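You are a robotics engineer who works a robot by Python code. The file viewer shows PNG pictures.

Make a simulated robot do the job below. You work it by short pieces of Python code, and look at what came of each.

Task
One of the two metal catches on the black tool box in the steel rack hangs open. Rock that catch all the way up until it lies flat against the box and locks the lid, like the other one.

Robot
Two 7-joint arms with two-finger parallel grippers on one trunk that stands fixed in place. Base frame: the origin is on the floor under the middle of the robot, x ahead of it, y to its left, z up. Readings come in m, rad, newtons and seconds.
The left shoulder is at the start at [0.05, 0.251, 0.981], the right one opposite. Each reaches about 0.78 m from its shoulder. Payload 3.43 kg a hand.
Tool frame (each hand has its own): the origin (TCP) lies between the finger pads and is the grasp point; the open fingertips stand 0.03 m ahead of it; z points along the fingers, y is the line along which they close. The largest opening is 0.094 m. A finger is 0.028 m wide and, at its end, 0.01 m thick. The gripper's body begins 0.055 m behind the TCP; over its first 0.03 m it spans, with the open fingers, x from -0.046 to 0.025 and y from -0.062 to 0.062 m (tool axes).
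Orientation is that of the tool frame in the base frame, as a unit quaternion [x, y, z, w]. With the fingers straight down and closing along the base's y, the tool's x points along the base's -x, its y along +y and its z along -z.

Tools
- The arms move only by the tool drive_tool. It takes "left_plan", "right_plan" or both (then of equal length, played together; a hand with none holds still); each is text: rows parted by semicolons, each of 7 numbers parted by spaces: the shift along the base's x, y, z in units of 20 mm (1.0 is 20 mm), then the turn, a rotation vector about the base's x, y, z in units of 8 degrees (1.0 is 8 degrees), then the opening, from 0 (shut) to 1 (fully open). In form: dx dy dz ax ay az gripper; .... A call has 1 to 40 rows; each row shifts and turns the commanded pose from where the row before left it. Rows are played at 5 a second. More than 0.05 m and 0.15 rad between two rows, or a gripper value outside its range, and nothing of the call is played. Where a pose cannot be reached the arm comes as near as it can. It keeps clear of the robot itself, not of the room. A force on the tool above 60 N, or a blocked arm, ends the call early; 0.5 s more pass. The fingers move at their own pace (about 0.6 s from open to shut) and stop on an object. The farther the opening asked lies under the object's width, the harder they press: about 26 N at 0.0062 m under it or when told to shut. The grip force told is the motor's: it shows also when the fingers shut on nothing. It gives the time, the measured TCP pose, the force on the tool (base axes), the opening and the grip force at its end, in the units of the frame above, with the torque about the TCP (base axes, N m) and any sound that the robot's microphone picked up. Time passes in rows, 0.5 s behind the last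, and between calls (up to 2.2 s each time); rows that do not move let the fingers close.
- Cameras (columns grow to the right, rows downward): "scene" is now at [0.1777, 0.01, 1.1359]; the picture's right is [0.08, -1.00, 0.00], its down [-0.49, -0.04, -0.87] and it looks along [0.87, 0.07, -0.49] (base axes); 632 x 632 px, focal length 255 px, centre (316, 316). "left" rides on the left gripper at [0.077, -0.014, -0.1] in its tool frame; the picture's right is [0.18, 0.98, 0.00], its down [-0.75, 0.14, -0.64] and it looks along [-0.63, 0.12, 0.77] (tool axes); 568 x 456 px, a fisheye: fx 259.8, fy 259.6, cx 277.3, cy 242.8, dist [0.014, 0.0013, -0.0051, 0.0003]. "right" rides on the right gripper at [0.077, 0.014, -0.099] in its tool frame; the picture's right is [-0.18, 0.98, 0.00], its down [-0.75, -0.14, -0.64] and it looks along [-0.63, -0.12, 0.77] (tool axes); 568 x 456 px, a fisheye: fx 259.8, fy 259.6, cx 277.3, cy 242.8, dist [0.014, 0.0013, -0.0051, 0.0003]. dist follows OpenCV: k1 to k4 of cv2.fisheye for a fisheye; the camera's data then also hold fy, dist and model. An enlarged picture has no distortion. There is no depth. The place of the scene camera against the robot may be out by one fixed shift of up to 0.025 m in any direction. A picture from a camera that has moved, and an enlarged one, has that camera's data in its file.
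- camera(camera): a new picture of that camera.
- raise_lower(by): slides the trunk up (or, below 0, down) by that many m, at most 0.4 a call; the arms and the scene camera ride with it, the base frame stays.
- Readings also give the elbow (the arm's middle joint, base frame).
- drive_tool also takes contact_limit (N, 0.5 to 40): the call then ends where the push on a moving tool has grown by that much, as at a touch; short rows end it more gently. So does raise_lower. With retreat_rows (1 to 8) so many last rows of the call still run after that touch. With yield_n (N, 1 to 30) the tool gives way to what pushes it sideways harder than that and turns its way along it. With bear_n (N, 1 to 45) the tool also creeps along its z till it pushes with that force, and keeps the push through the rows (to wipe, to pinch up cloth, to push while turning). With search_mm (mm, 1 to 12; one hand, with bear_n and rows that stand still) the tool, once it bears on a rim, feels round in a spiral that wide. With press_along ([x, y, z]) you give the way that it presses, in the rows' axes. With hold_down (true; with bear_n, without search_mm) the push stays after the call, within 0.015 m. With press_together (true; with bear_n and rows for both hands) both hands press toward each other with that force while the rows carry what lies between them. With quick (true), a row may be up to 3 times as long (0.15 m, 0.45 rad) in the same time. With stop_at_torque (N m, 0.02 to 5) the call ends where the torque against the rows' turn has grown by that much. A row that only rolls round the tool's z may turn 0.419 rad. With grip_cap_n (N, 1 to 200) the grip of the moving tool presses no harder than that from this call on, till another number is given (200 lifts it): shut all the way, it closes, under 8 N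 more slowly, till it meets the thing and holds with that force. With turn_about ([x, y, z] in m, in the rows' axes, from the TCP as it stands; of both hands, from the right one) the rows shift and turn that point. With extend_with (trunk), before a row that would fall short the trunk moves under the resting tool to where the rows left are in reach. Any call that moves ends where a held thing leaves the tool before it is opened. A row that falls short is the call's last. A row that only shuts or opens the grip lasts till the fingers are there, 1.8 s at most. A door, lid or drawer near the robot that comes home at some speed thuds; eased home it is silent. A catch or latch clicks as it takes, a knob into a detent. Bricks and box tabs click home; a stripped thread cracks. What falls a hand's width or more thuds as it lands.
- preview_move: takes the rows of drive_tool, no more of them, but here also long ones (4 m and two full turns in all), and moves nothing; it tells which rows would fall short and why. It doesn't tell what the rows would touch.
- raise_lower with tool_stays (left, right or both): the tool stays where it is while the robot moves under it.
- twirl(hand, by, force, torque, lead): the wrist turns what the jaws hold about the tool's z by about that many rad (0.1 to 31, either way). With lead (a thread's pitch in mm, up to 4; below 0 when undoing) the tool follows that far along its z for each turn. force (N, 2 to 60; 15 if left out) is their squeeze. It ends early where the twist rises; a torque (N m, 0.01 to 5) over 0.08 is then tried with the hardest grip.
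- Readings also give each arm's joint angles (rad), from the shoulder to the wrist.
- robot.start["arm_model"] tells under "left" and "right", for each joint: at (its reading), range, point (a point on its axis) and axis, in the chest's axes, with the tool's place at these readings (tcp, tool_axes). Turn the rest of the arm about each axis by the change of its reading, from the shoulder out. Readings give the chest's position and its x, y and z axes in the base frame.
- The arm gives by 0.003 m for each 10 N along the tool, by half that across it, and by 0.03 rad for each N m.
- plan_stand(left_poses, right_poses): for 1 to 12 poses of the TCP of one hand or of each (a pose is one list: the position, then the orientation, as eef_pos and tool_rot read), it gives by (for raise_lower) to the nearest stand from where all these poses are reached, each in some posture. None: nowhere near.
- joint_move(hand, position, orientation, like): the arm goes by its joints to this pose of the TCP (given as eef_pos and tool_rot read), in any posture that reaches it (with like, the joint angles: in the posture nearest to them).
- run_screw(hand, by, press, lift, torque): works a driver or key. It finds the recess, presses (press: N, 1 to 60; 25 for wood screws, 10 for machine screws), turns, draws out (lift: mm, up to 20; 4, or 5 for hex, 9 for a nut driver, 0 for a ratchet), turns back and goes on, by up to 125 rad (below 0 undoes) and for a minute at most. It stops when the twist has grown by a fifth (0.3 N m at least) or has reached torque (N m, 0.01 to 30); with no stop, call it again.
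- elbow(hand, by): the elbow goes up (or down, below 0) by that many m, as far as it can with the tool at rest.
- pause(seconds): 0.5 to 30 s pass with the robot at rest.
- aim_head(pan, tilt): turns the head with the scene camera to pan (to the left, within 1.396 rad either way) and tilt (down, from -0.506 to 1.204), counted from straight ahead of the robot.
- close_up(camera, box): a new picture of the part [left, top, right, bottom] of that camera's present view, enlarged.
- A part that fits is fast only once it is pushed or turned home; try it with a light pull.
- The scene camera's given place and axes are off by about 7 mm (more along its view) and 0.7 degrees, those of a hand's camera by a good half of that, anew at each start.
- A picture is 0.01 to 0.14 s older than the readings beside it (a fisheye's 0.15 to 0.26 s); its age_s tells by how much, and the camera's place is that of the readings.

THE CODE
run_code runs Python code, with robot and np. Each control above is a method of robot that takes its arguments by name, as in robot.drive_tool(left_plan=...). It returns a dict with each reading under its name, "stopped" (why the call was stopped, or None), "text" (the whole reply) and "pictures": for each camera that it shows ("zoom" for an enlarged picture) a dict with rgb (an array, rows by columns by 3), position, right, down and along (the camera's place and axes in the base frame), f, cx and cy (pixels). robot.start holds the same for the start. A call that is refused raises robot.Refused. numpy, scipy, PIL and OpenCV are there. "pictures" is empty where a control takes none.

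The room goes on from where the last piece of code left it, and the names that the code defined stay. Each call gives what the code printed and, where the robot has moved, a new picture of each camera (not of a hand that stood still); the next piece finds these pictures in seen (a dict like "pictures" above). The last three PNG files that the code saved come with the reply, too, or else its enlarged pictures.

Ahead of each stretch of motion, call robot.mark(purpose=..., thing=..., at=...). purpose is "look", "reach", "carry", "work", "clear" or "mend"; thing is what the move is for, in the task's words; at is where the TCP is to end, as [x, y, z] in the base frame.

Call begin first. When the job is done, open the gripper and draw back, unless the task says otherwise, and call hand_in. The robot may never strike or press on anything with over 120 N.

Request:
begin()

```text
The code runs in /workdir/runs/start0.
time_s: 0.0
left_eef_pos: [0.5137, 0.2203, 0.9095]
left_tool_rot: [0.0, 1.0, 0.001, 0.0]
left_ft_force: [-0.1, -0.3, -0.1]
left_torque: [-0.01, -0.02, 0.0]
left_gripper_width: 0.094
left_gripper_force: 0.0
left_joint angles: [1.532, 0.545, -1.094, 1.365, 1.436, -2.011, 0.782]
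left_elbow: [0.3165, 0.3916, 0.9794]
right_eef_pos: [0.5191, -0.1717, 0.911]
right_tool_rot: [0.0, 1.0, 0.0, -0.001]
right_ft_force: [0.5, 0.2, 0.2]
right_torque: [0.03, -0.03, 0.02]
right_gripper_width: 0.094
right_gripper_force: 0.0
right_joint angles: [1.614, 0.443, -1.225, 1.299, -1.632, 1.932, -2.29]
right_elbow: [0.326, -0.3612, 0.9984]
trunk travel left (down, up): [-0.197, 0.235]
chest position: [-0.0006, -0.0006, 0.9815]
chest axes: [[1.0, 0.0, 0.0], [0.0, 1.0, 0.0], [0.0, 0.0, 1.0]]
head pan, tilt: [0.084, 0.51]
at 0 s; pictures: scene, right, left
```

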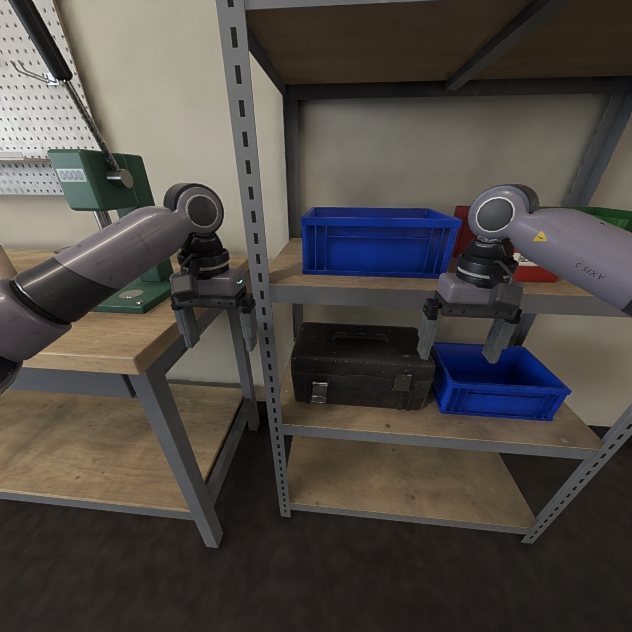

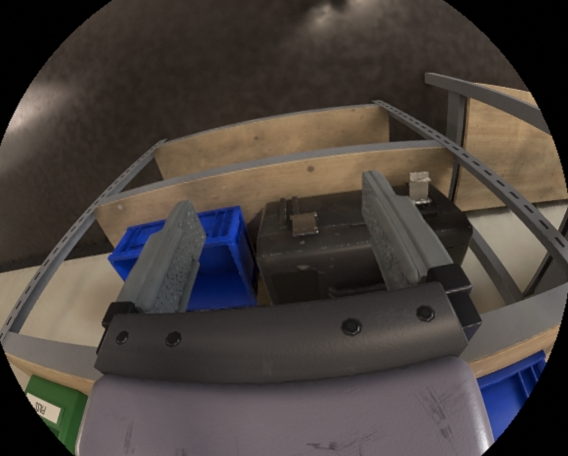

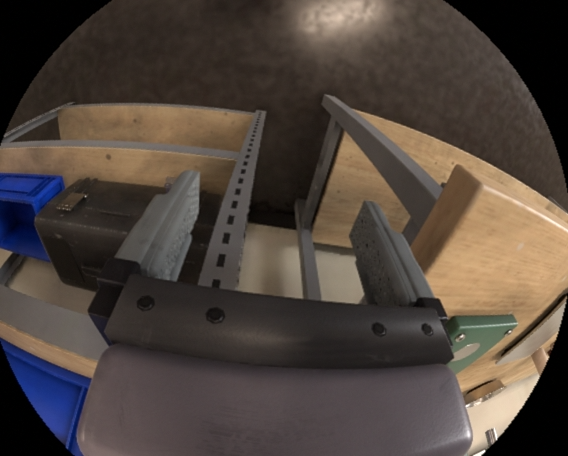

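```python
import json
print(robot.start.keys())
for k,v in robot.start['pictures'].items():
    print(k,{a:b for a,b in v.items() if a!='rgb'})
print(robot.start['arm_model'])
z1=robot.close_up(camera='scene',box=[280,310,445,425])
z2=robot.close_up(camera='scene',box=[295,368,345,418])
z3=robot.close_up(camera='right',box=[390,160,450,220])
for z in (z1,z2,z3):
    print(z['text']); print({a:b for a,b in z['pictures']['zoom'].items() if a!='rgb'})
```

```text
dict_keys(['stopped', 'text', 'time_s', 'left_eef_pos', 'left_tool_rot', 'left_ft_force', 'left_torque', 'left_gripper_width', 'left_gripper_force', 'left_joint angles', 'left_elbow', 'right_eef_pos', 'right_tool_rot', 'right_ft_force', 'right_torque', 'right_gripper_width', 'right_gripper_force', 'right_joint angles', 'right_elbow', 'trunk travel left (down, up)', 'chest position', 'chest axes', 'head pan, tilt', 'pictures', 'arm_model'])
scene {'position': array([0.1777, 0.01  , 1.1359]), 'right': array([ 0.0836, -0.9965,  0.    ]), 'down': array([-0.4864, -0.0408, -0.8728]), 'along': array([ 0.8697,  0.073 , -0.4882]), 'f': 254.8, 'cx': 316.0, 'cy': 316.0, 'age_s': 0.05}
right {'position': array([ 0.4426, -0.1576,  1.0097]), 'right': array([ 1.828e-01,  9.832e-01, -1.000e-04]), 'down': array([ 0.7536, -0.14  ,  0.6422]), 'along': array([ 0.6314, -0.1175, -0.7665]), 'f': 259.8, 'cx': 277.3, 'cy': 242.8, 'fy': 259.6, 'dist': array([ 0.014 ,  0.0013, -0.0051,  0.0003]), 'model': 'fisheye', 'age_s': 0.166}
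left {'position': array([0.4364, 0.2072, 1.0098]), 'right': array([-1.844e-01,  9.828e-01,  3.000e-04]), 'down': array([0.7536, 0.1411, 0.642 ]), 'along': array([ 0.631 ,  0.1187, -0.7667]), 'f': 259.8, 'cx': 277.3, 'cy': 242.8, 'fy': 259.6, 'dist': array([ 0.014 ,  0.0013, -0.0051,  0.0003]), 'model': 'fisheye', 'age_s': 0.182}
{'left': {'at': [1.53327, 0.54524, -1.09432, 1.36467, 1.43623, -2.0101, 0.78156], 'range': [[-1.15192, 2.96706], [-0.40143, 2.56563], [-2.56563, 2.56563], [0.03491, 2.51327], [-2.86234, 2.86234], [-2.00713, 2.00713], [-3.00197, 3.00197]], 'point': [[0.05, 0.1867, 0.0], [0.05, 0.2511, 0.0], [0.1263, 0.2974, -0.0029], [0.3138, 0.3903, -0.0007], [0.3878, 0.3448, 0.036], [0.5136, 0.2199, 0.1193], [0.5136, 0.2199, 0.0643]], 'axis': [[0.0, -1.0, 0.0], [0.0375, 0.0, 0.9993], [-0.8544, -0.5186, 0.0321], [0.2044, -0.3922, -0.8969], [-0.6425, 0.6376, -0.4252], [-0.7044, -0.7098, 0.0002], [0.0002, 0.0, 1.0]], 'slides': [False, False, False, False, False, False, False], 'tcp': [0.5136, 0.2199, -0.0707], 'tool_axes': [[-1.0, 0.0, 0.0002], [0.0, 1.0, 0.0], [-0.0002, 0.0, -1.0]]}, 'right': {'at': [1.61426, 0.44349, -1.22557, 1.29922, -1.63241, 1.93173, -2.28987], 'range': [[-1.15192, 2.96706], [-0.40143, 2.56563], [-2.56563, 2.56563], [0.03491, 2.51327], [-2.86234, 2.86234], [-2.00713, 2.00713], [-3.00197, 3.00197]], 'point': [[0.05, -0.1867, 0.0], [0.05, -0.2511, 0.0], [0.1306, -0.2894, 0.0035], [0.3263, -0.3618, 0.0188], [0.3984, -0.3098, 0.0502], [0.5192, -0.172, 0.1194], [0.5192, -0.172, 0.0644]], 'axis': [[0.0, -1.0, 0.0], [0.0435, 0.0, -0.9991], [0.9024, -0.429, 0.0393], [-0.186, -0.3057, 0.9338], [0.6164, 0.7038, 0.3532], [-0.7523, 0.6589, -0.0001], [0.0001, 0.0, -1.0]], 'slides': [False, False, False, False, False, False, False], 'tcp': [0.5192, -0.172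, -0.0706], 'tool_axes': [[-1.0, 0.0003, -0.0001], [0.0003, 1.0, 0.0], [0.0001, 0.0, -1.0]]}}
3.83 times; it has an f, cx and cy of its own
{'position': array([0.1777, 0.01  , 1.1359]), 'right': array([ 0.0836, -0.9965,  0.    ]), 'down': array([-0.4864, -0.0408, -0.8728]), 'along': array([ 0.8697,  0.073 , -0.4882]), 'f': 976.1, 'cx': 137.9, 'cy': 118.7, 'age_s': 0.05}
12.64 times; it has an f, cx and cy of its own
{'position': array([0.1777, 0.01  , 1.1359]), 'right': array([ 0.0836, -0.9965,  0.    ]), 'down': array([-0.4864, -0.0408, -0.8728]), 'along': array([ 0.8697,  0.073 , -0.4882]), 'f': 3221.0, 'cx': 265.4, 'cy': -657.3, 'age_s': 0.05}
6.30 times; it has an f, cx and cy of its own
{'position': array([ 0.4426, -0.1576,  1.0097]), 'right': array([ 1.828e-01,  9.832e-01, -1.000e-04]), 'down': array([ 0.7536, -0.14  ,  0.6422]), 'along': array([ 0.6314, -0.1175, -0.7665]), 'f': 1636.9, 'cx': -758.3, 'cy': 678.7, 'age_s': 0.166}
at 0 s; pictures: 002_zoom.png, 003_zoom.png, 004_zoom.png
```

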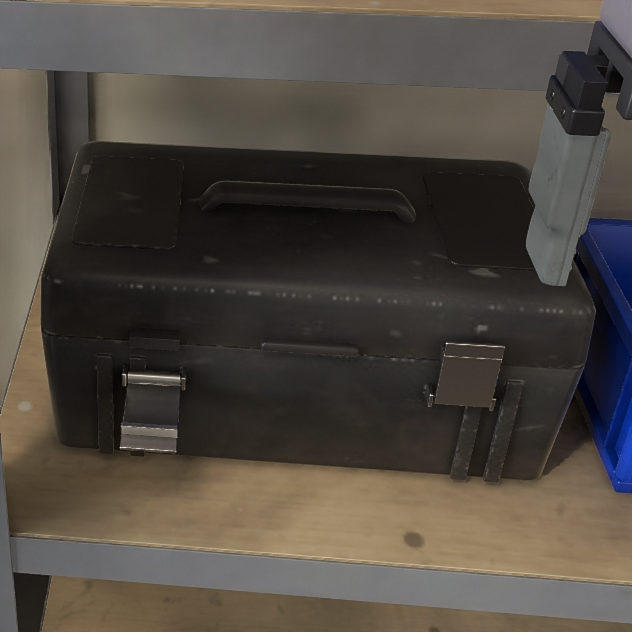

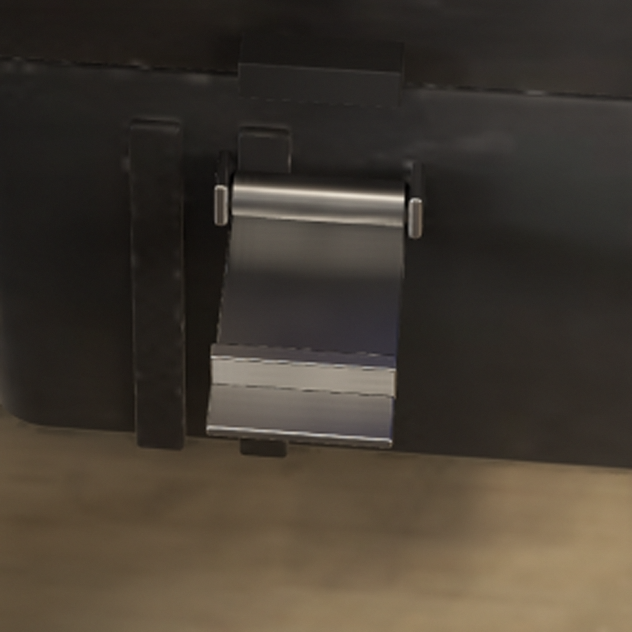

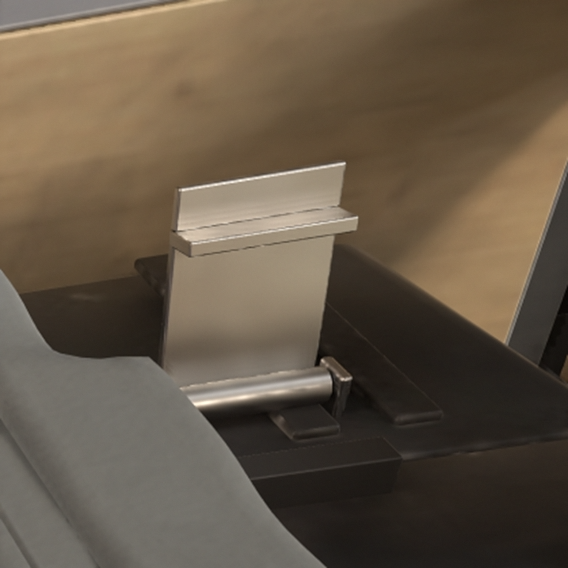

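```python
z4=robot.close_up(camera='scene',box=[378,360,428,410])
z5=robot.close_up(camera='right',box=[275,195,335,255])
z6=robot.close_up(camera='left',box=[40,170,100,230])
Z={i+1:z['pictures']['zoom'] for i,z in enumerate((z1,z2,z3,z4,z5,z6))}
```

```text
at 0 s; pictures: 005_zoom.png, 006_zoom.png, 007_zoom.png
```

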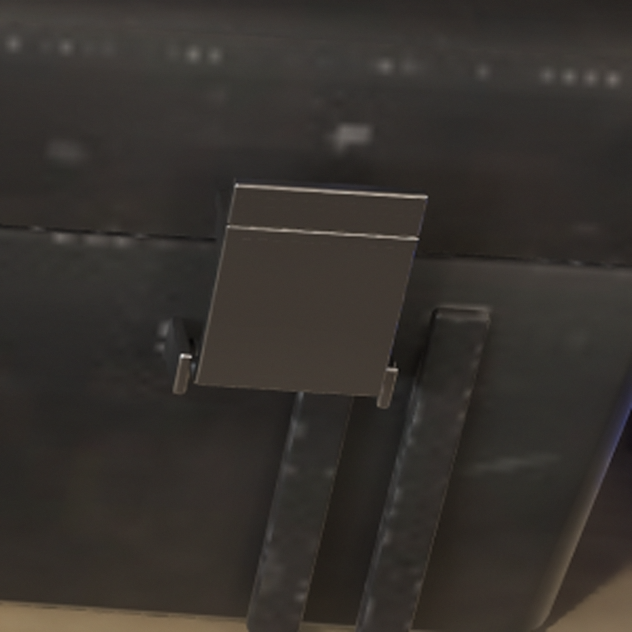

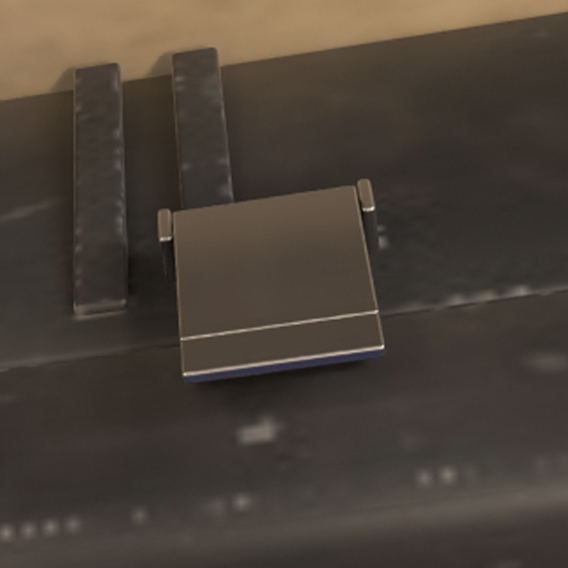

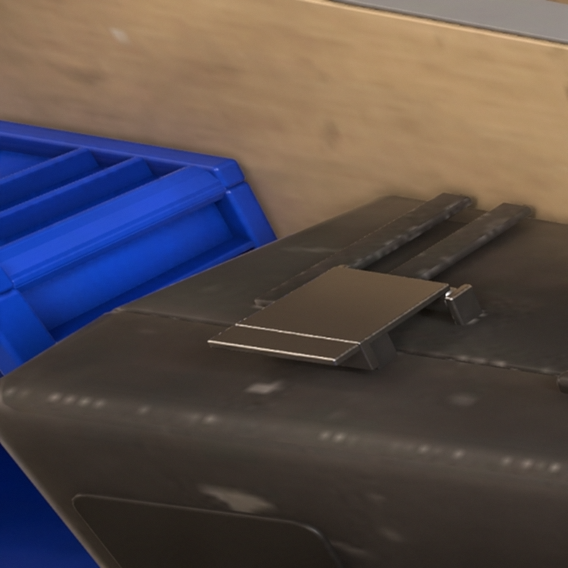

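```python
import cv2
np.set_printoptions(precision=4,suppress=True)
def ray(p,u,v):
    if p.get('model')=='fisheye' and 'dist' in p:
        K=np.array([[p['f'],0,p['cx']],[0,p['fy'],p['cy']],[0,0,1]])
        x,y=cv2.fisheye.undistortPoints(np.array([[[u,v]]],float),K,np.array(p['dist']))[0,0]
    else:
        x,y=(u-p['cx'])/p['f'],(v-p['cy'])/p['f']
    d=p['along']+x*p['right']+y*p['down']
    return np.array(p['position']),d/np.linalg.norm(d)
def tri(*obs):
    A=np.zeros((3,3));b=np.zeros(3);R=[ray(*o) for o in obs]
    for o,d in R:
        M=np.eye(3)-np.outer(d,d);A+=M;b+=M@o
    X=np.linalg.solve(A,b)
    return X,np.array([np.linalg.norm(np.cross(X-o,d)) for o,d in R])
def proj(p,X):
    d=np.array(X)-p['position'];c=np.array([d@p['right'],d@p['down'],d@p['along']])
    if p.get('model')=='fisheye' and 'dist' in p:
        r=np.hypot(c[0],c[1]);th=np.arctan2(r,c[2]);k=p['dist']
        td=th*(1+k[0]*th**2+k[1]*th**4+k[2]*th**6+k[3]*th**8)
        return np.array([p['cx']+p['f']*td*c[0]/r,p['cy']+p['fy']*td*c[1]/r])
    return np.array([p['cx']+p['f']*c[0]/c[2],p['cy']+p['f']*c[1]/c[2]])
C={'TL':[(236,184),(383,348),(336,361)],'TR':[(427,196),(184,376),(209,342)],'BL':[(196,383),(354,186),(449,285)],'BR':[(378,396),(174,212),(342,266)]}
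for k,(a,b,c) in C.items():
    print(k,'all',*tri((Z[4],*a),(Z[5],*b),(Z[6],*c)),'| hands',*tri((Z[5],*b),(Z[6],*c)),'| s+r',*tri((Z[4],*a),(Z[5],*b)))
O={'tipL':[(207,433),(345,163)],'tipR':[(392,443),(177,188)],'hookL':[(212,357),(358,217)],'hookR':[(394,368),(189,243)],'earL':[(221,186),(346,377)]}
for k,(a,b) in O.items():
    print(k,*tri((Z[2],*a),(Z[3],*b)))
z7=robot.close_up(camera='left',box=[145,155,205,215]); Z[7]=z7['pictures']['zoom']
z8=robot.close_up(camera='scene',box=[220,240,380,460]); Z[8]=z8['pictures']['zoom']
z9=robot.close_up(camera='right',box=[360,110,520,270]); Z[9]=z9['pictures']['zoom']
```

```text
TL all [ 0.706  -0.1476  0.6739] [0.0115 0.0082 0.0043] | hands [ 0.7051 -0.14    0.6765] [0.0017 0.0017] | s+r [ 0.6773 -0.1453  0.7048] [0.0069 0.0069]
TR all [ 0.7063 -0.1874  0.6733] [0.0106 0.008  0.0035] | hands [ 0.7049 -0.1797  0.6766] [0.0017 0.0017] | s+r [ 0.6786 -0.1819  0.7032] [0.0071 0.0071]
BL all [ 0.7053 -0.1472  0.6173] [0.0118 0.0082 0.0045] | hands [ 0.7043 -0.1395  0.6202] [0.0015 0.0015] | s+r [ 0.6792 -0.1453  0.6496] [0.0073 0.0073]
BR all [ 0.7065 -0.187   0.6148] [0.0112 0.008  0.0041] | hands [ 0.7051 -0.1792  0.618 ] [0.0018 0.0018] | s+r [ 0.6809 -0.1821  0.6469] [0.0073 0.0073]
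tipL [0.6345 0.063  0.6369] [0.0074 0.0074]
tipR [0.6343 0.0261 0.6368] [0.0068 0.0068]
hookL [0.6428 0.0624 0.6486] [0.0069 0.0069]
hookR [0.6435 0.0261 0.6475] [0.0065 0.0065]
earL [0.6796 0.0636 0.6589] [0.0065 0.0065]
at 0 s; pictures: 008_zoom.png, 009_zoom.png, 010_zoom.png
```

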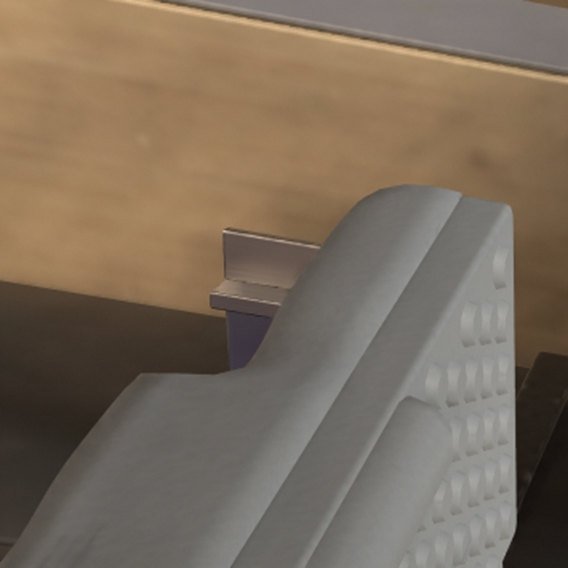

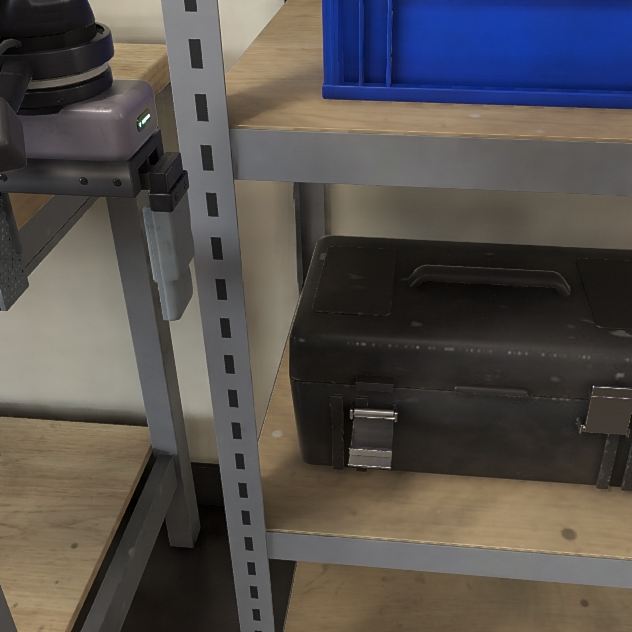

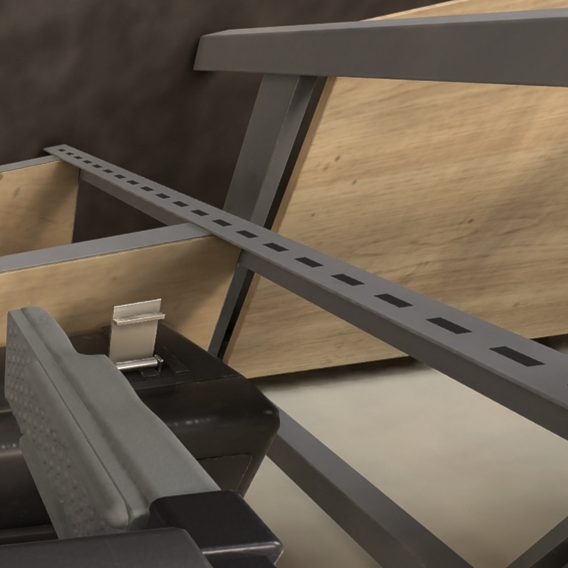

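```python
from scipy.optimize import least_squares
from scipy.spatial.transform import Rotation as Rot
print('tipR',*tri((Z[3],177,188),(Z[7],224,230)))
print('hookR',*tri((Z[3],189,243),(Z[7],210,293)))
P0=robot.start['pictures']
pts=[[('s',Z[4],*a),('r',Z[5],*b),('l',Z[6],*c)] for a,b,c in C.values()]
pts+=[[('s',Z[2],392,443),('r',Z[3],177,188),('l',Z[7],224,230)],[('s',Z[2],394,368),('r',Z[3],189,243),('l',Z[7],210,293)],
[('s',Z[2],207,433),('r',Z[3],345,163)],[('s',Z[2],212,357),('r',Z[3],358,217)],[('s',Z[2],221,186),('r',Z[3],346,377)],
[('s',Z[1],414,539),('r',P0['right'],310.5,169),('l',P0['left'],108.5,157)],
[('s',Z[4],185,356),('r',Z[5],368,208),('l',Z[6],449,297)],
[('s',Z[4],392,369),('r',Z[5],166,238)],
]
names=['TL','TR','BL','BR','tipR','hookR','tipL','hookL','earL','knot','c_earL','c_earR']
def adj(p,x):
    q=dict(p);R=Rot.from_rotvec(x[3:6]).as_matrix()
    q['position']=p['position']+x[:3]
    for k in('right','down','along'):q[k]=R@p[k]
    return q
def res(x,show=False):
    cam={'s':x[:6],'r':x[6:12],'l':x[12:18]};r=[]
    for n,pt in zip(names,pts):
        ob=[(adj(p,cam[c]),u,v) for c,p,u,v in pt]
        X,e=tri(*ob)
        for o in ob:
            oo,d=ray(*o); r+=list(np.cross(X-oo,d)/0.0005)
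        if show:print(n,X,e)
    r+=list(x[:3]/0.015)+list(x[3:6]/0.008)
    for i in(6,12): r+=list(x[i:i+3]/0.003)+list(x[i+3:i+6]/0.005)
    return np.array(r)
s=least_squares(res,np.zeros(18));print(s.x.reshape(3,6));res(s.x,True);cal=s.x.reshape(3,6)
def onplane(p,u,v,ax,val):
    o,d=ray(p,u,v);return o+d*(val-o[ax])/d[ax]
```

```text
tipR [0.6553 0.0463 0.6068] [0.0014 0.0014]
hookR [0.6651 0.0462 0.6181] [0.0014 0.0014]
[[-0.0083  0.0184  0.0108  0.0026 -0.0014  0.0025]
 [-0.0005  0.0002 -0.002  -0.0009 -0.0001  0.0005]
 [ 0.0008 -0.0009  0.0016 -0.0017  0.0004 -0.0003]]
TL [ 0.7032 -0.1401  0.6791] [0.0001 0.0001 0.    ]
TR [ 0.7028 -0.1793  0.6793] [0.0001 0.     0.0001]
BL [ 0.7024 -0.1397  0.623 ] [0.0002 0.0001 0.0002]
BR [ 0.7029 -0.1789  0.6214] [0.0002 0.0001 0.0003]
tipR [0.6544 0.0447 0.6085] [0.0002 0.0002 0.0001]
hookR [0.6641 0.0447 0.62  ] [0.0004 0.0003 0.0001]
tipL [0.6543 0.0844 0.6088] [0.0005 0.0005]
hookL [0.6636 0.0839 0.621 ] [0.0001 0.0001]
earL [0.7043 0.0858 0.6308] [0.0001 0.0001]
knot [ 0.6606 -0.131   0.5281] [0.     0.0003 0.0003]
c_earL [ 0.7049 -0.1373  0.628 ] [0.0002 0.0002 0.0002]
c_earR [ 0.7049 -0.1813  0.6279] [0.0001 0.0001]
at 0 s; pictures: none, as the robot has not moved
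```

```python
S=lambda p:adj(p,cal[0]); Rr=lambda p:adj(p,cal[1]); L=lambda p:adj(p,cal[2])
# shelf front edge (top)
for uv in [(12,535),(631,583)]:
    print('shelf edge',onplane(S(Z[1]),*uv,2,0.528))
print('upright/shelf corner',*tri((S(Z[8]),266,530),(Rr(Z[9]),213,235)))
xf=onplane(S(Z[1]),12,535,2,0.528)[0]
for uv in [(231,128),(235,180),(631,139),(631,195),(268,560),(217,0),(163,0),(266,530),(238,530)]:
    print(uv,onplane(S(Z[8]),*uv,0,xf))
# box base
for uv in [(62,445),(540,479),(300,463)]:
    print('box base',onplane(S(Z[1]),*uv,2,0.528))
for uv in [(130,339),(180,340),(130,351),(50,335),(583,367),(150,285),(430,303)]:
    print('box face',onplane(S(Z[1]),*uv,0,0.718))
for uv in [(232,195),(405,203),(221,186),(220,223),(416,199),(415,236)]:
    print('hinge',onplane(S(Z[2]),*uv,0,0.7045),onplane(S(Z[2]),*uv,0,0.7095))
z=robot.close_up(camera='scene',box=[400,170,560,380])
z=robot.close_up(camera='scene',box=[140,170,300,380])
```

```text
shelf edge [0.6392 0.1638 0.528 ]
shelf edge [ 0.6371 -0.2768  0.528 ]
upright/shelf corner [0.637  0.1648 0.532 ] [0.0004 0.0004]
(231, 128) [0.6392 0.1617 0.9522]
(235, 180) [0.6392 0.1625 0.9116]
(631, 139) [ 0.6392 -0.1121  0.9532]
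(631, 195) [ 0.6392 -0.1193  0.9112]
(268, 560) [0.6392 0.1663 0.4828]
(217, 0) [0.6392 0.1629 1.0404]
(163, 0) [0.6392 0.1985 1.0398]
(266, 530) [0.6392 0.1653 0.5286]
(238, 530) [0.6392 0.1936 0.5255]
box base [0.7267 0.1401 0.528 ]
box base [ 0.7243 -0.2378  0.528 ]
box base [ 0.7244 -0.0518  0.528 ]
box face [0.718  0.0829 0.6531]
box face [0.718  0.0459 0.6548]
box face [0.718  0.083  0.6413]
box face [0.718  0.1427 0.6525]
box face [ 0.718  -0.2424  0.6511]
box face [0.718  0.0683 0.7045]
box face [ 0.718  -0.1279  0.7017]
hinge [0.7045 0.0834 0.6283] [0.7095 0.084  0.6234]
hinge [0.7045 0.0447 0.629 ] [0.7095 0.0448 0.6242]
hinge [0.7045 0.0859 0.6308] [0.7095 0.0864 0.626 ]
hinge [0.7045 0.0862 0.6196] [0.7095 0.0868 0.6146]
hinge [0.7045 0.0422 0.6304] [0.7095 0.0424 0.6256]
hinge [0.7045 0.0422 0.6192] [0.7095 0.0424 0.6143]
at 0 s; pictures: 011_zoom.png, 012_zoom.png
```

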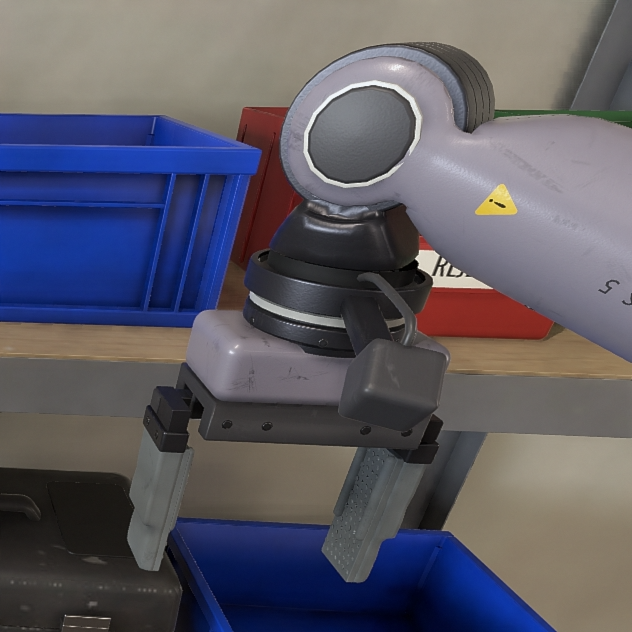

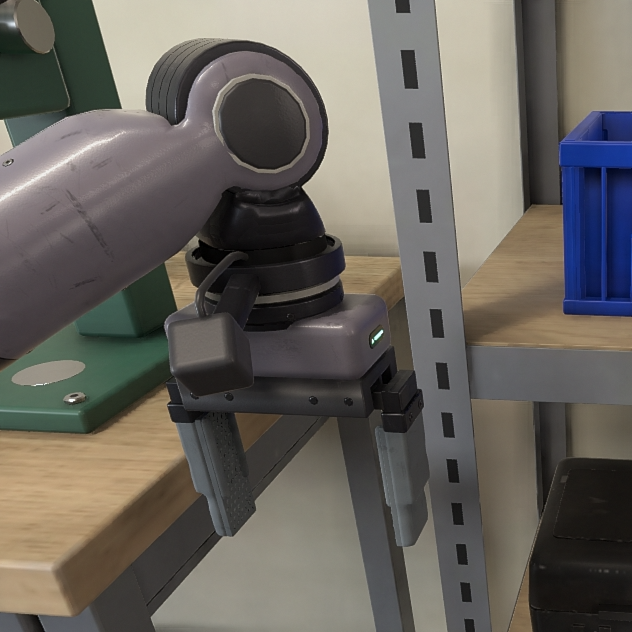

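```python
za=robot.close_up(camera='scene',box=[100,320,180,400])['pictures']['zoom']
zb=robot.close_up(camera='left',box=[420,140,510,230])['pictures']['zoom']
zc=robot.close_up(camera='scene',box=[405,290,525,375])['pictures']['zoom']
```

```text
at 0 s; pictures: 013_zoom.png, 014_zoom.png, 015_zoom.png
```

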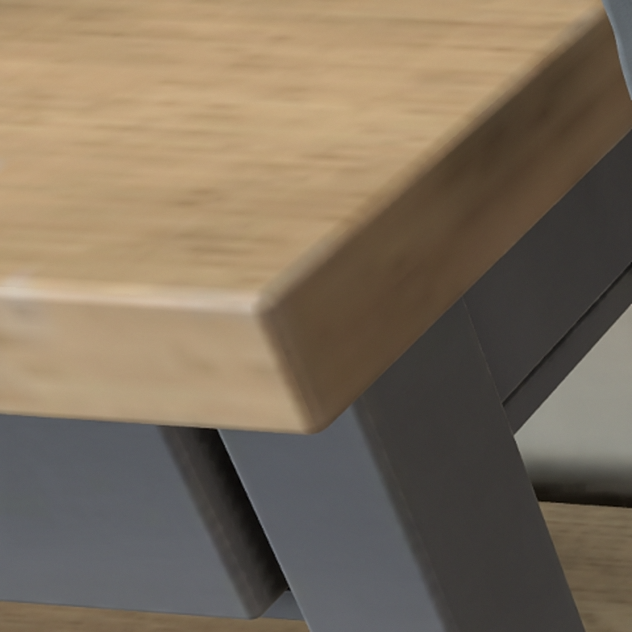

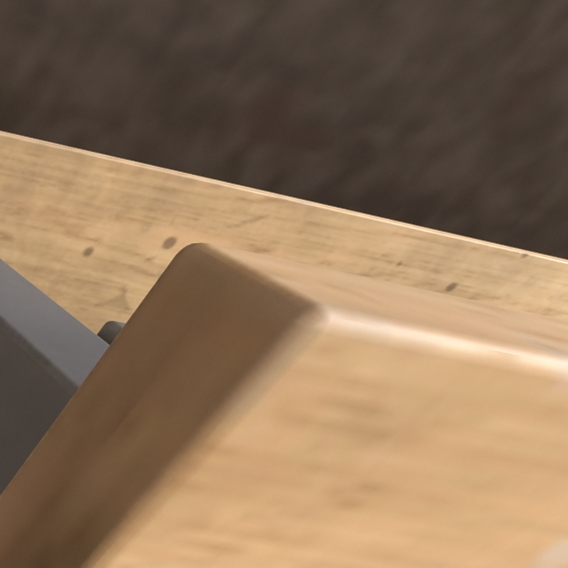

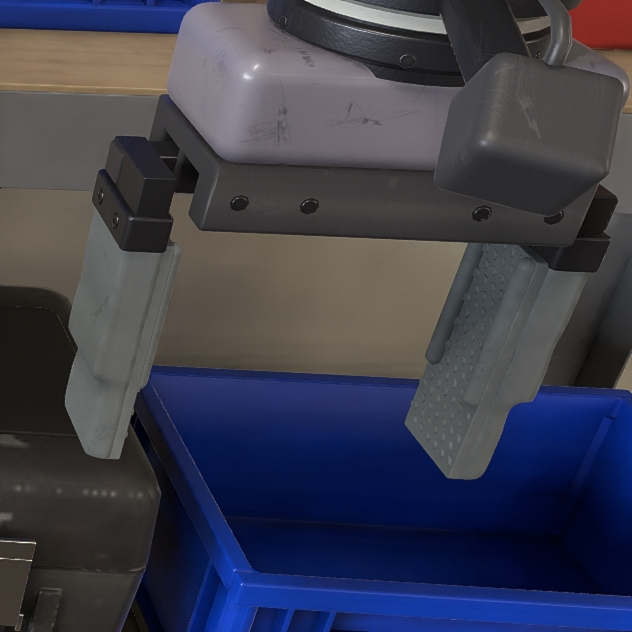

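```python
print('bench top corner',*tri((S(za),260,305),(L(zb),325,314)))
print('bench low corner',*tri((S(za),312,432),(L(zb),194,244)))
st=robot.start
def Rt(pitch,yaw=0,roll=0):
    # pitch: fingers below horizontal (deg)
    return Rot.from_euler('z',yaw,degrees=True)*Rot.from_euler('y',-(90-pitch),degrees=True)*Rot.from_quat([0,1,0,0])*Rot.from_euler('z',roll,degrees=True)
def rows_from(p0,R0,way):
    out=[];p=np.array(p0,float);R=R0
    for q,Rq,g in way:
        d=(np.array(q)-p)/0.02; a=np.degrees((Rq*R.inv()).as_rotvec())/8
        out.append(' '.join('%.4f'%x for x in (*d,*a,g)));p=np.array(q,float);R=Rq
    return '; '.join(out)
def line(p0,R0,p1,R1,n,g):
    rv=(R1*R0.inv()).as_rotvec()
    return [(np.array(p0)+(np.array(p1)-np.array(p0))*t,Rot.from_rotvec(rv*t)*R0,g) for t in np.arange(1,n+1)/n]
for hand in('left','right'):
    p0=st[hand+'_eef_pos'];R0=Rot.from_quat(st[hand+'_tool_rot'])
    for pitch in (0,15,30):
        w=line(p0,R0,[0.59,0.0645,0.585],Rt(pitch),14,0)+[([0.64,0.0645,0.585],Rt(pitch),0),([0.645,0.0645,0.63],Rt(pitch),0),([0.672,0.0645,0.67],Rt(pitch),0)]
        r=robot.preview_move(**{hand+'_plan':rows_from(p0,R0,w)})
        print(hand,pitch,r['text'])
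print(r.keys())
```

```text
bench top corner [0.4671 0.3491 0.8876] [0.0012 0.0012]
bench low corner [0.4672 0.3499 0.8537] [0.0013 0.0013]
left 0 left hand would fall short: row 15 (row 15: the arm is stretched; short by 0.009 m and 0.0 rad; another posture of the arm reaches the last pose; with extend_with the robot looks for a place from which the rows are in reach)
left 15 every row is in reach
left 30 every row is in reach
right 0 right hand would fall short: row 12, 13, 14, 15 (row 12: the arm would meet the robot's body; short by 0.005 m and 0.017 rad; the last pose is in reach with the trunk moved by -0.15 m; with extend_with the robot looks for a place from which the rows are in reach)
right 15 right hand would fall short: row 13, 14, 15 (row 13: the arm would meet the robot's body; short by 0.007 m and 0.017 rad; the last pose is in reach with the trunk moved by -0.1 m; with extend_with the robot looks for a place from which the rows are in reach)
right 30 right hand would fall short: row 14, 15 (row 14: the arm would meet the robot's body; short by 0.015 m and 0.035 rad; the last pose is in reach with the trunk moved by -0.1 m; with extend_with the robot looks for a place from which the rows are in reach)
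dict_keys(['stopped', 'text', 'right hand would fall short', 'pictures'])
at 0 s; pictures: scene
```

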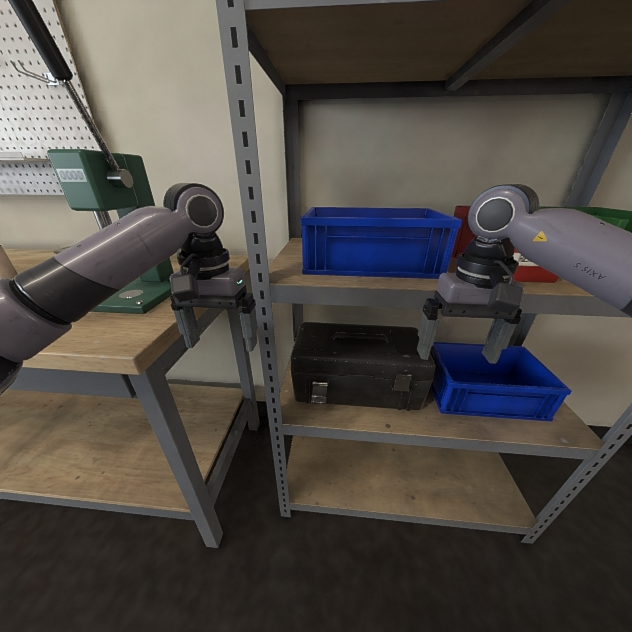

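```python
M=st['arm_model']['left'];chest=np.array(st['chest position'])
def fk(q):
    R=np.eye(3);t=np.zeros(3);P=[]
    for i in range(7):
        p=np.array(M['point'][i]);a=np.array(M['axis'][i])
        P.append(R@p+t+chest)
        Ri=Rot.from_rotvec(a*(q[i]-M['at'][i])).as_matrix()
        t=R@(p-Ri@p)+t;R=R@Ri
    return R@np.array(M['tcp'])+t+chest,R@np.array(M['tool_axes']).T,P
def ik(q0,p,R):
    def f(q):
        a,b,_=fk(q);return np.r_[(a-p)*100,Rot.from_matrix(b@R.as_matrix().T).as_rotvec()*20,(q-q0)*0.3]
    return least_squares(f,q0).x
p0=np.array(st['left_eef_pos']);R0=Rot.from_quat(st['left_tool_rot'])
RW=Rt(22);YC=0.0645
pre=np.array([0.600,YC,0.596]);ctl=np.array([0.535,YC+0.005,0.625])
n=16;rv=(RW*R0.inv()).as_rotvec();way=[]
for i in range(1,n+1):
    t=i/n;s_=t*t*(3-2*t)
    way.append(((1-s_)**2*p0+2*s_*(1-s_)*ctl+s_**2*pre,Rot.from_rotvec(rv*s_)*R0,max(0,1-i/8)))
q=np.array(M['at']);pp=p0
def dbench(X): 
    d=np.array([max(0.467-X[0],0),max(0.349-X[1],0),max(X[2]-0.888,0)]);return np.linalg.norm(d)
for p,R,g in way:
    q=ik(q,p,R);_,_,P=fk(q)
    print(p,'step %.3f'%np.linalg.norm(p-pp),q.round(2),'elbow',P[3].round(3),'wrist',P[5].round(3),'bench %.3f'%min(dbench(P[3]+(P[5]-P[3])*t) for t in np.linspace(0,1,20)));pp=p
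plan=rows_from(p0,R0,way)
print(robot.preview_move(left_plan=rows_from(p0,R0,way+[([0.637,YC,0.592],RW,0),([0.637,YC,0.63],RW,0),([0.675,YC,0.668],RW,0)]))['text'])
```

```text
[0.5142 0.2169 0.9031] step 0.007 [ 1.52  0.55 -1.1   1.38  1.42 -1.99  0.79] elbow [0.313 0.39  0.977] wrist [0.512 0.217 1.093] bench 0.156
[0.5156 0.2076 0.8855] step 0.020 [ 1.48  0.55 -1.11  1.43  1.39 -1.93  0.82] elbow [0.312 0.391 0.967] wrist [0.506 0.207 1.075] bench 0.147
[0.518  0.1937 0.8592] step 0.030 [ 1.43  0.55 -1.13  1.5   1.32 -1.85  0.86] elbow [0.311 0.392 0.952] wrist [0.497 0.193 1.048] bench 0.136
[0.5214 0.1767 0.8268] step 0.037 [ 1.36  0.55 -1.17  1.56  1.23 -1.75  0.91] elbow [0.309 0.39  0.935] wrist [0.486 0.176 1.014] bench 0.126
[0.5259 0.1582 0.7913] step 0.040 [ 1.3   0.53 -1.21  1.61  1.1  -1.64  0.97] elbow [0.307 0.386 0.916] wrist [0.474 0.158 0.974] bench 0.119
[0.5316 0.1395 0.755 ] step 0.041 [ 1.23  0.51 -1.27  1.63  0.95 -1.53  1.04] elbow [0.305 0.379 0.897] wrist [0.462 0.139 0.932] bench 0.121
[0.5383 0.1217 0.7203] step 0.040 [ 1.16  0.47 -1.33  1.63  0.78 -1.42  1.12] elbow [0.302 0.369 0.877] wrist [0.45  0.122 0.889] bench 0.131
[0.5459 0.106  0.6889] step 0.036 [ 1.1   0.43 -1.39  1.6   0.6  -1.32  1.2 ] elbow [0.299 0.358 0.858] wrist [0.44  0.106 0.846] bench 0.142
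[0.5544 0.0927 0.6619] step 0.031 [ 1.04  0.39 -1.43  1.54  0.41 -1.23  1.29] elbow [0.295 0.345 0.841] wrist [0.431 0.093 0.807] bench 0.153
[0.5632 0.0823 0.6399] step 0.026 [ 0.99  0.34 -1.47  1.46  0.23 -1.15  1.38] elbow [0.291 0.331 0.826] wrist [0.425 0.082 0.771] bench 0.164
[0.5722 0.0747 0.6232] step 0.020 [ 0.95  0.3  -1.5   1.38  0.07 -1.08  1.47] elbow [0.286 0.318 0.813] wrist [0.422 0.075 0.74 ] bench 0.173
[0.5808 0.0696 0.6113] step 0.015 [ 0.92  0.26 -1.52  1.29 -0.08 -1.03  1.57] elbow [0.282 0.306 0.804] wrist [0.421 0.07  0.714] bench 0.181
[0.5884 0.0667 0.6035] step 0.011 [ 0.89  0.22 -1.54  1.21 -0.21 -0.99  1.66] elbow [0.28  0.296 0.797] wrist [0.421 0.067 0.694] bench 0.187
[0.5945 0.0652 0.599 ] step 0.008 [ 0.88  0.19 -1.55  1.14 -0.31 -0.97  1.73] elbow [0.278 0.288 0.793] wrist [0.422 0.065 0.679] bench 0.192
[0.5985 0.0646 0.5967] step 0.005 [ 0.87  0.17 -1.56  1.1  -0.37 -0.95  1.78] elbow [0.276 0.282 0.791] wrist [0.423 0.065 0.67 ] bench 0.195
[0.6    0.0645 0.596 ] step 0.002 [ 0.87  0.17 -1.56  1.08 -0.39 -0.95  1.8 ] elbow [0.276 0.28  0.79 ] wrist [0.424 0.065 0.667] bench 0.196
every row is in reach
at 0 s; pictures: scene
```

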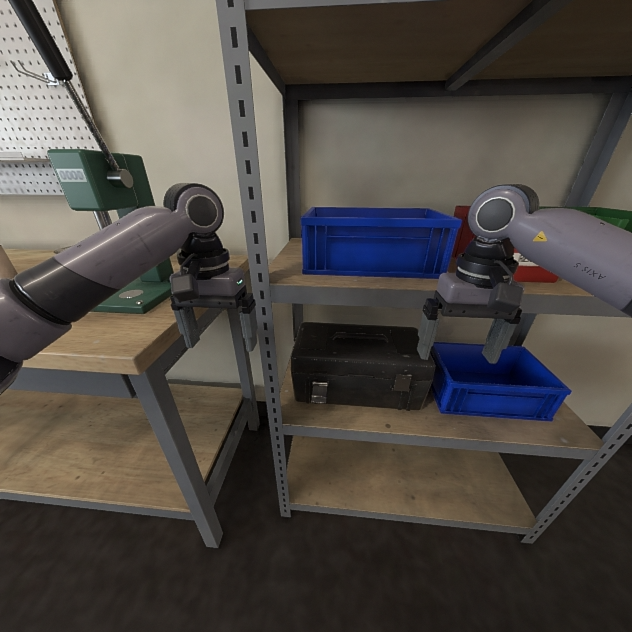

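```python
robot.mark(purpose='reach',thing='open metal catch of the black tool box',at=pre.tolist())
r=robot.drive_tool(left_plan=plan);print(r['text'])
pic=r['pictures']
def zoom_at(cam,X,half,P=None):
    P=P or robot.camera(camera=cam)['pictures'][cam]
    u,v=proj(P,X);
    return robot.close_up(camera=cam,box=[int(u-half),int(v-half),int(u+half),int(v+half)])['pictures']['zoom']
Xc=[0.66,YC,0.61]
a1=zoom_at('scene',np.array(Xc)-cal[0][:3],45);a2=zoom_at('right',Xc,45);a3=zoom_at('left',Xc,90)
```

```text
time_s: 3.7
left_eef_pos: [0.6003, 0.0645, 0.5964]
left_tool_rot: [0.001, 0.829, -0.001, 0.559]
left_ft_force: [0.0, -0.3, -1.0]
left_torque: [0.03, -0.02, -0.01]
left_gripper_width: 0.0
left_gripper_force: 20.5
left_joint angles: [0.949, 0.162, -1.71, 1.087, -0.311, -0.981, 1.89]
left_elbow: [0.2922, 0.2777, 0.8077]
right_eef_pos: [0.5191, -0.1717, 0.9112]
right_tool_rot: [0.0, 1.0, 0.0, -0.001]
right_ft_force: [-0.6, 0.7, -0.5]
right_torque: [0.0, -0.01, 0.0]
right_gripper_width: 0.094
right_gripper_force: 0.1
right_joint angles: [1.614, 0.443, -1.225, 1.299, -1.632, 1.932, -2.29]
right_elbow: [0.326, -0.3612, 0.9984]
left joints allow a turn about the tool's z of: [5.411, -1.745]
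trunk travel left (down, up): [-0.197, 0.235]
chest position: [-0.0006, -0.0007, 0.9817]
chest axes: [[1.0, 0.0, 0.0], [0.0, 1.0, 0.0001], [0.0, -0.0001, 1.0]]
head pan, tilt: [0.084, 0.51]
at 4 s; pictures: scene, left, 027_zoom.png, 029_zoom.png, 031_zoom.png
```

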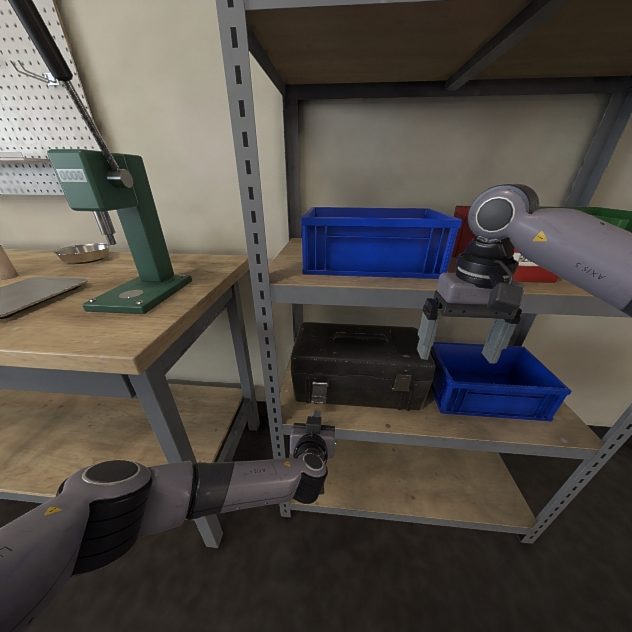

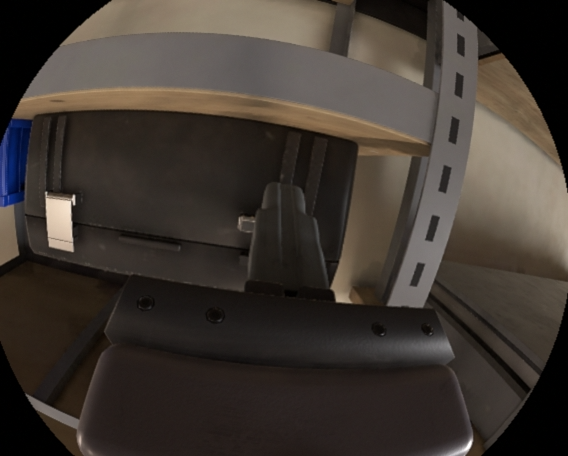

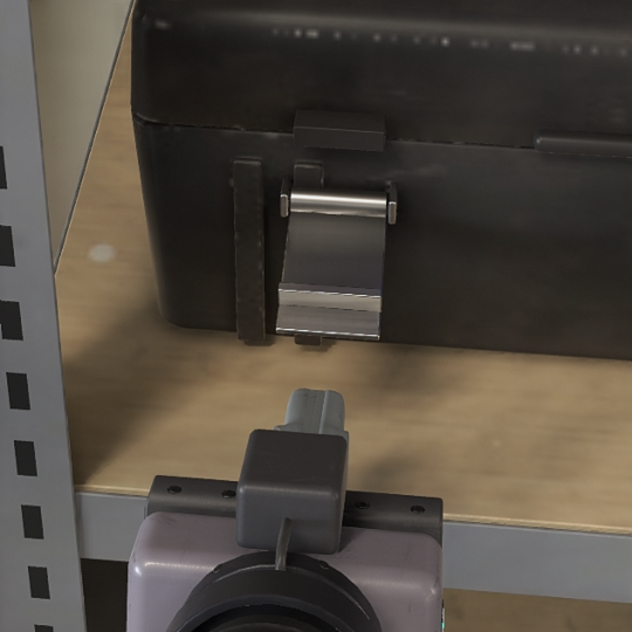

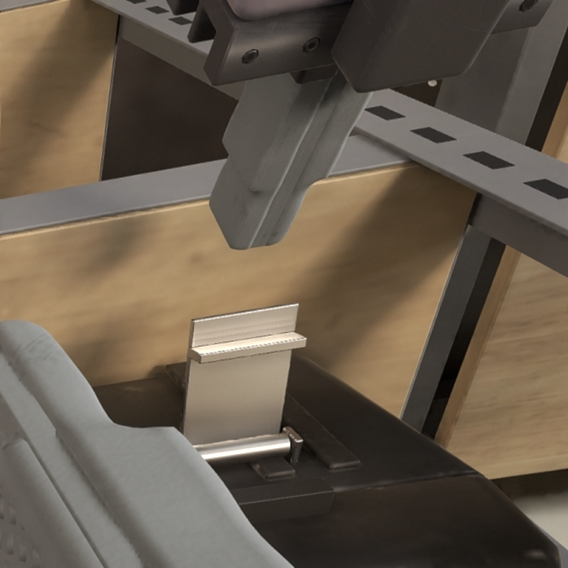

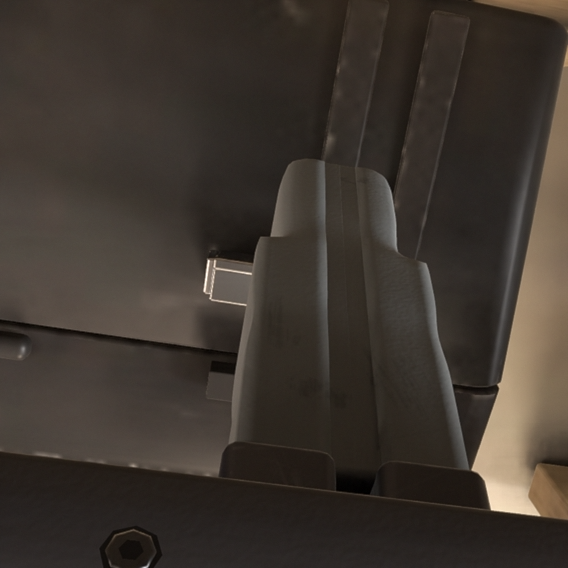

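```python
from PIL import Image, ImageDraw
PL=seen['left']
b1=zoom_at('left',[0.68,0.045,0.618],30,PL)
b2=zoom_at('left',[0.703,-0.16,0.65],45,PL)
for n_,X in dict(tipR=[0.6544,0.0447,0.6085],hookR=[0.6641,0.0447,0.62],earRtop=[0.7045,0.0422,0.6304],earRbot=[0.7045,0.0422,0.6192]).items(): print(n_,proj(b1,X))
for n_,X in dict(TL=[0.7032,-0.1401,0.6791],TR=[0.7028,-0.1793,0.6793],BL=[0.7024,-0.1397,0.623],BR=[0.7029,-0.1789,0.6214]).items(): print(n_,proj(b2,X))
print('finger upper tip',*tri((S(a1),325,391),(Rr(a2),256,248)))
pc=np.array(r['left_eef_pos']);Rc=Rot.from_quat(r['left_tool_rot'])
for x in(-0.014,-0.01,-0.007): 
    X=pc+Rc.apply([x,0,0.03]);print(X,proj(S(a1),X),proj(Rr(a2),X))
```

```text
tipR [289.6979 262.2779]
hookR [280.4372 358.1457]
earRtop [271.7543 339.1286]
earRbot [284.8785 240.9816]
TL [434.805  393.3557]
TR [303.152  378.0608]
BL [411.78   227.5451]
BR [270.3578 200.6968]
finger upper tip [0.6283 0.0637 0.6084] [0.0004 0.0004]
[0.6334 0.0644 0.5981] [323.6266 397.865 ] [241.9256 250.2195]
[0.6319 0.0644 0.5944] [323.2922 407.8987] [238.2849 243.1063]
[0.6307 0.0644 0.5916] [323.0417 415.4142] [235.5764 237.8144]
at 4 s; pictures: 033_zoom.png, 034_zoom.png
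```

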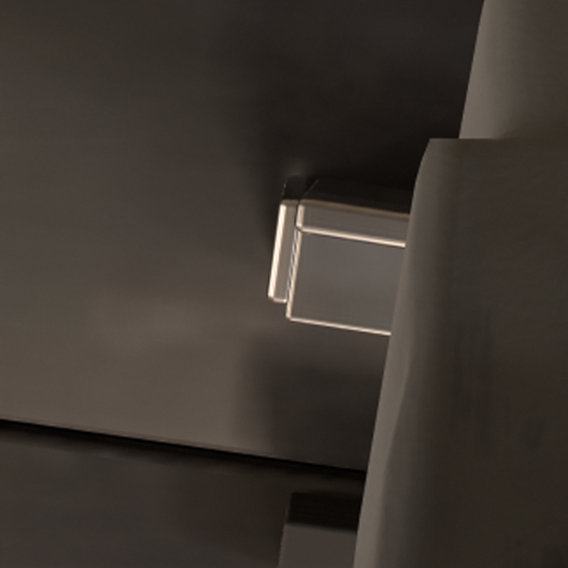

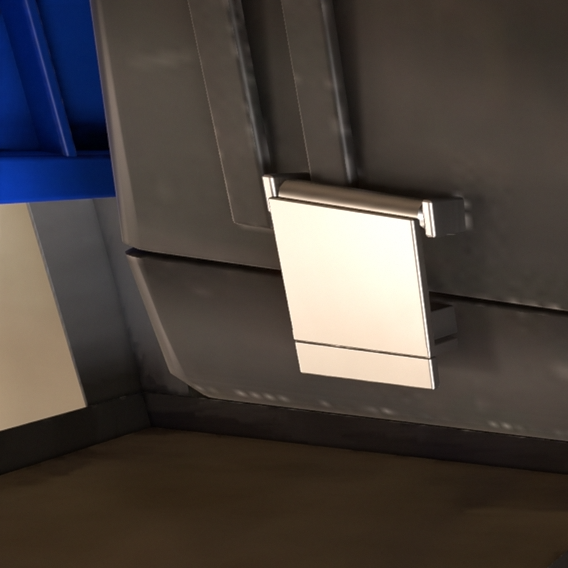

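```python
pts[0].append(('l2',b2,432,389));pts[1].append(('l2',b2,300,372));pts[2].append(('l2',b2,412,220));pts[3].append(('l2',b2,270,197))
pts[4].append(('l2',b1,298,229));pts[5].append(('l2',b1,288,319))
pts.append([('s',Z[2],416,199),('l2',b1,274,300)]);names.append('earRtop')
pts.append([('s',Z[2],415,236),('l2',b1,288,203)]);names.append('earRbot')
dR=(Rc*R0.inv())
def res2(x,show=False):
    cam={'s':x[:6],'r':x[6:12],'l':x[12:18],'l2':np.r_[dR.apply(x[12:15]),dR.apply(x[15:18])]+x[18:24]};r=[]
    for n,pt in zip(names,pts):
        ob=[(adj(p,cam[c]),u,v) for c,p,u,v in pt]
        X,e=tri(*ob)
        for o in ob:
            oo,d=ray(*o); r+=list(np.cross(X-oo,d)/0.0004)
        if show:print(n,X,e)
    r+=list(x[:3]/0.015)+list(x[3:6]/0.008)
    for i in(6,12): r+=list(x[i:i+3]/0.003)+list(x[i+3:i+6]/0.005)
    r+=list(x[18:21]/0.0007)+list(x[21:24]/0.002)
    return np.array(r)
s2=least_squares(res2,np.r_[s.x,np.zeros(6)]);print(s2.x.reshape(4,6));res2(s2.x,True);cal=s2.x.reshape(4,6)
print('finger upper tip',*tri((S(a1),325,391),(Rr(a2),256,248)))
for x in(-0.014,-0.01,-0.007): 
    X=pc+Rc.apply([x,0,0.03]);print(X,proj(S(a1),X),proj(Rr(a2),X))
```

```text
[[-0.01    0.0177  0.0097  0.0032 -0.0013  0.0022]
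 [-0.0009 -0.0004 -0.0038 -0.0005  0.0013 -0.0007]
 [-0.     -0.0003  0.0015 -0.0008  0.0016 -0.0021]
 [ 0.0001  0.0001 -0.     -0.0003  0.0006  0.001 ]]
TL [ 0.702  -0.1409  0.6773] [0.0001 0.0001 0.0003 0.0003]
TR [ 0.7018 -0.1803  0.6772] [0.0001 0.0001 0.0002 0.0003]
BL [ 0.7017 -0.1405  0.6206] [0.0002 0.0001 0.0003 0.0002]
BR [ 0.7015 -0.1795  0.6198] [0.0002 0.0002 0.0004 0.0003]
tipR [0.6539 0.0444 0.6059] [0.0003 0.0002 0.0001 0.0002]
hookR [0.664  0.0444 0.6169] [0.0005 0.0003 0.0002 0.0002]
tipL [0.654  0.0841 0.6061] [0.0005 0.0005]
hookL [0.6633 0.0836 0.6183] [0.0001 0.0001]
earL [0.7041 0.0855 0.6281] [0.0002 0.0002]
knot [ 0.6596 -0.1316  0.5257] [0.0001 0.0002 0.0001]
c_earL [ 0.704  -0.1381  0.6259] [0.0002 0.0002 0.0002]
c_earR [ 0.7038 -0.1821  0.6259] [0.0001 0.0001]
earRtop [0.7054 0.0416 0.6266] [0.0002 0.0002]
earRbot [0.7053 0.0417 0.6155] [0.0001 0.0001]
finger upper tip [0.6279 0.0634 0.6057] [0.0005 0.0005]
[0.6334 0.0644 0.5981] [322.8176 391.842 ] [245.709 253.583]
[0.6319 0.0644 0.5944] [322.4915 401.8644] [242.0277 246.447 ]
[0.6307 0.0644 0.5916] [322.2472 409.3715] [239.289  241.1383]
at 4 s; pictures: none, as the robot has not moved
```

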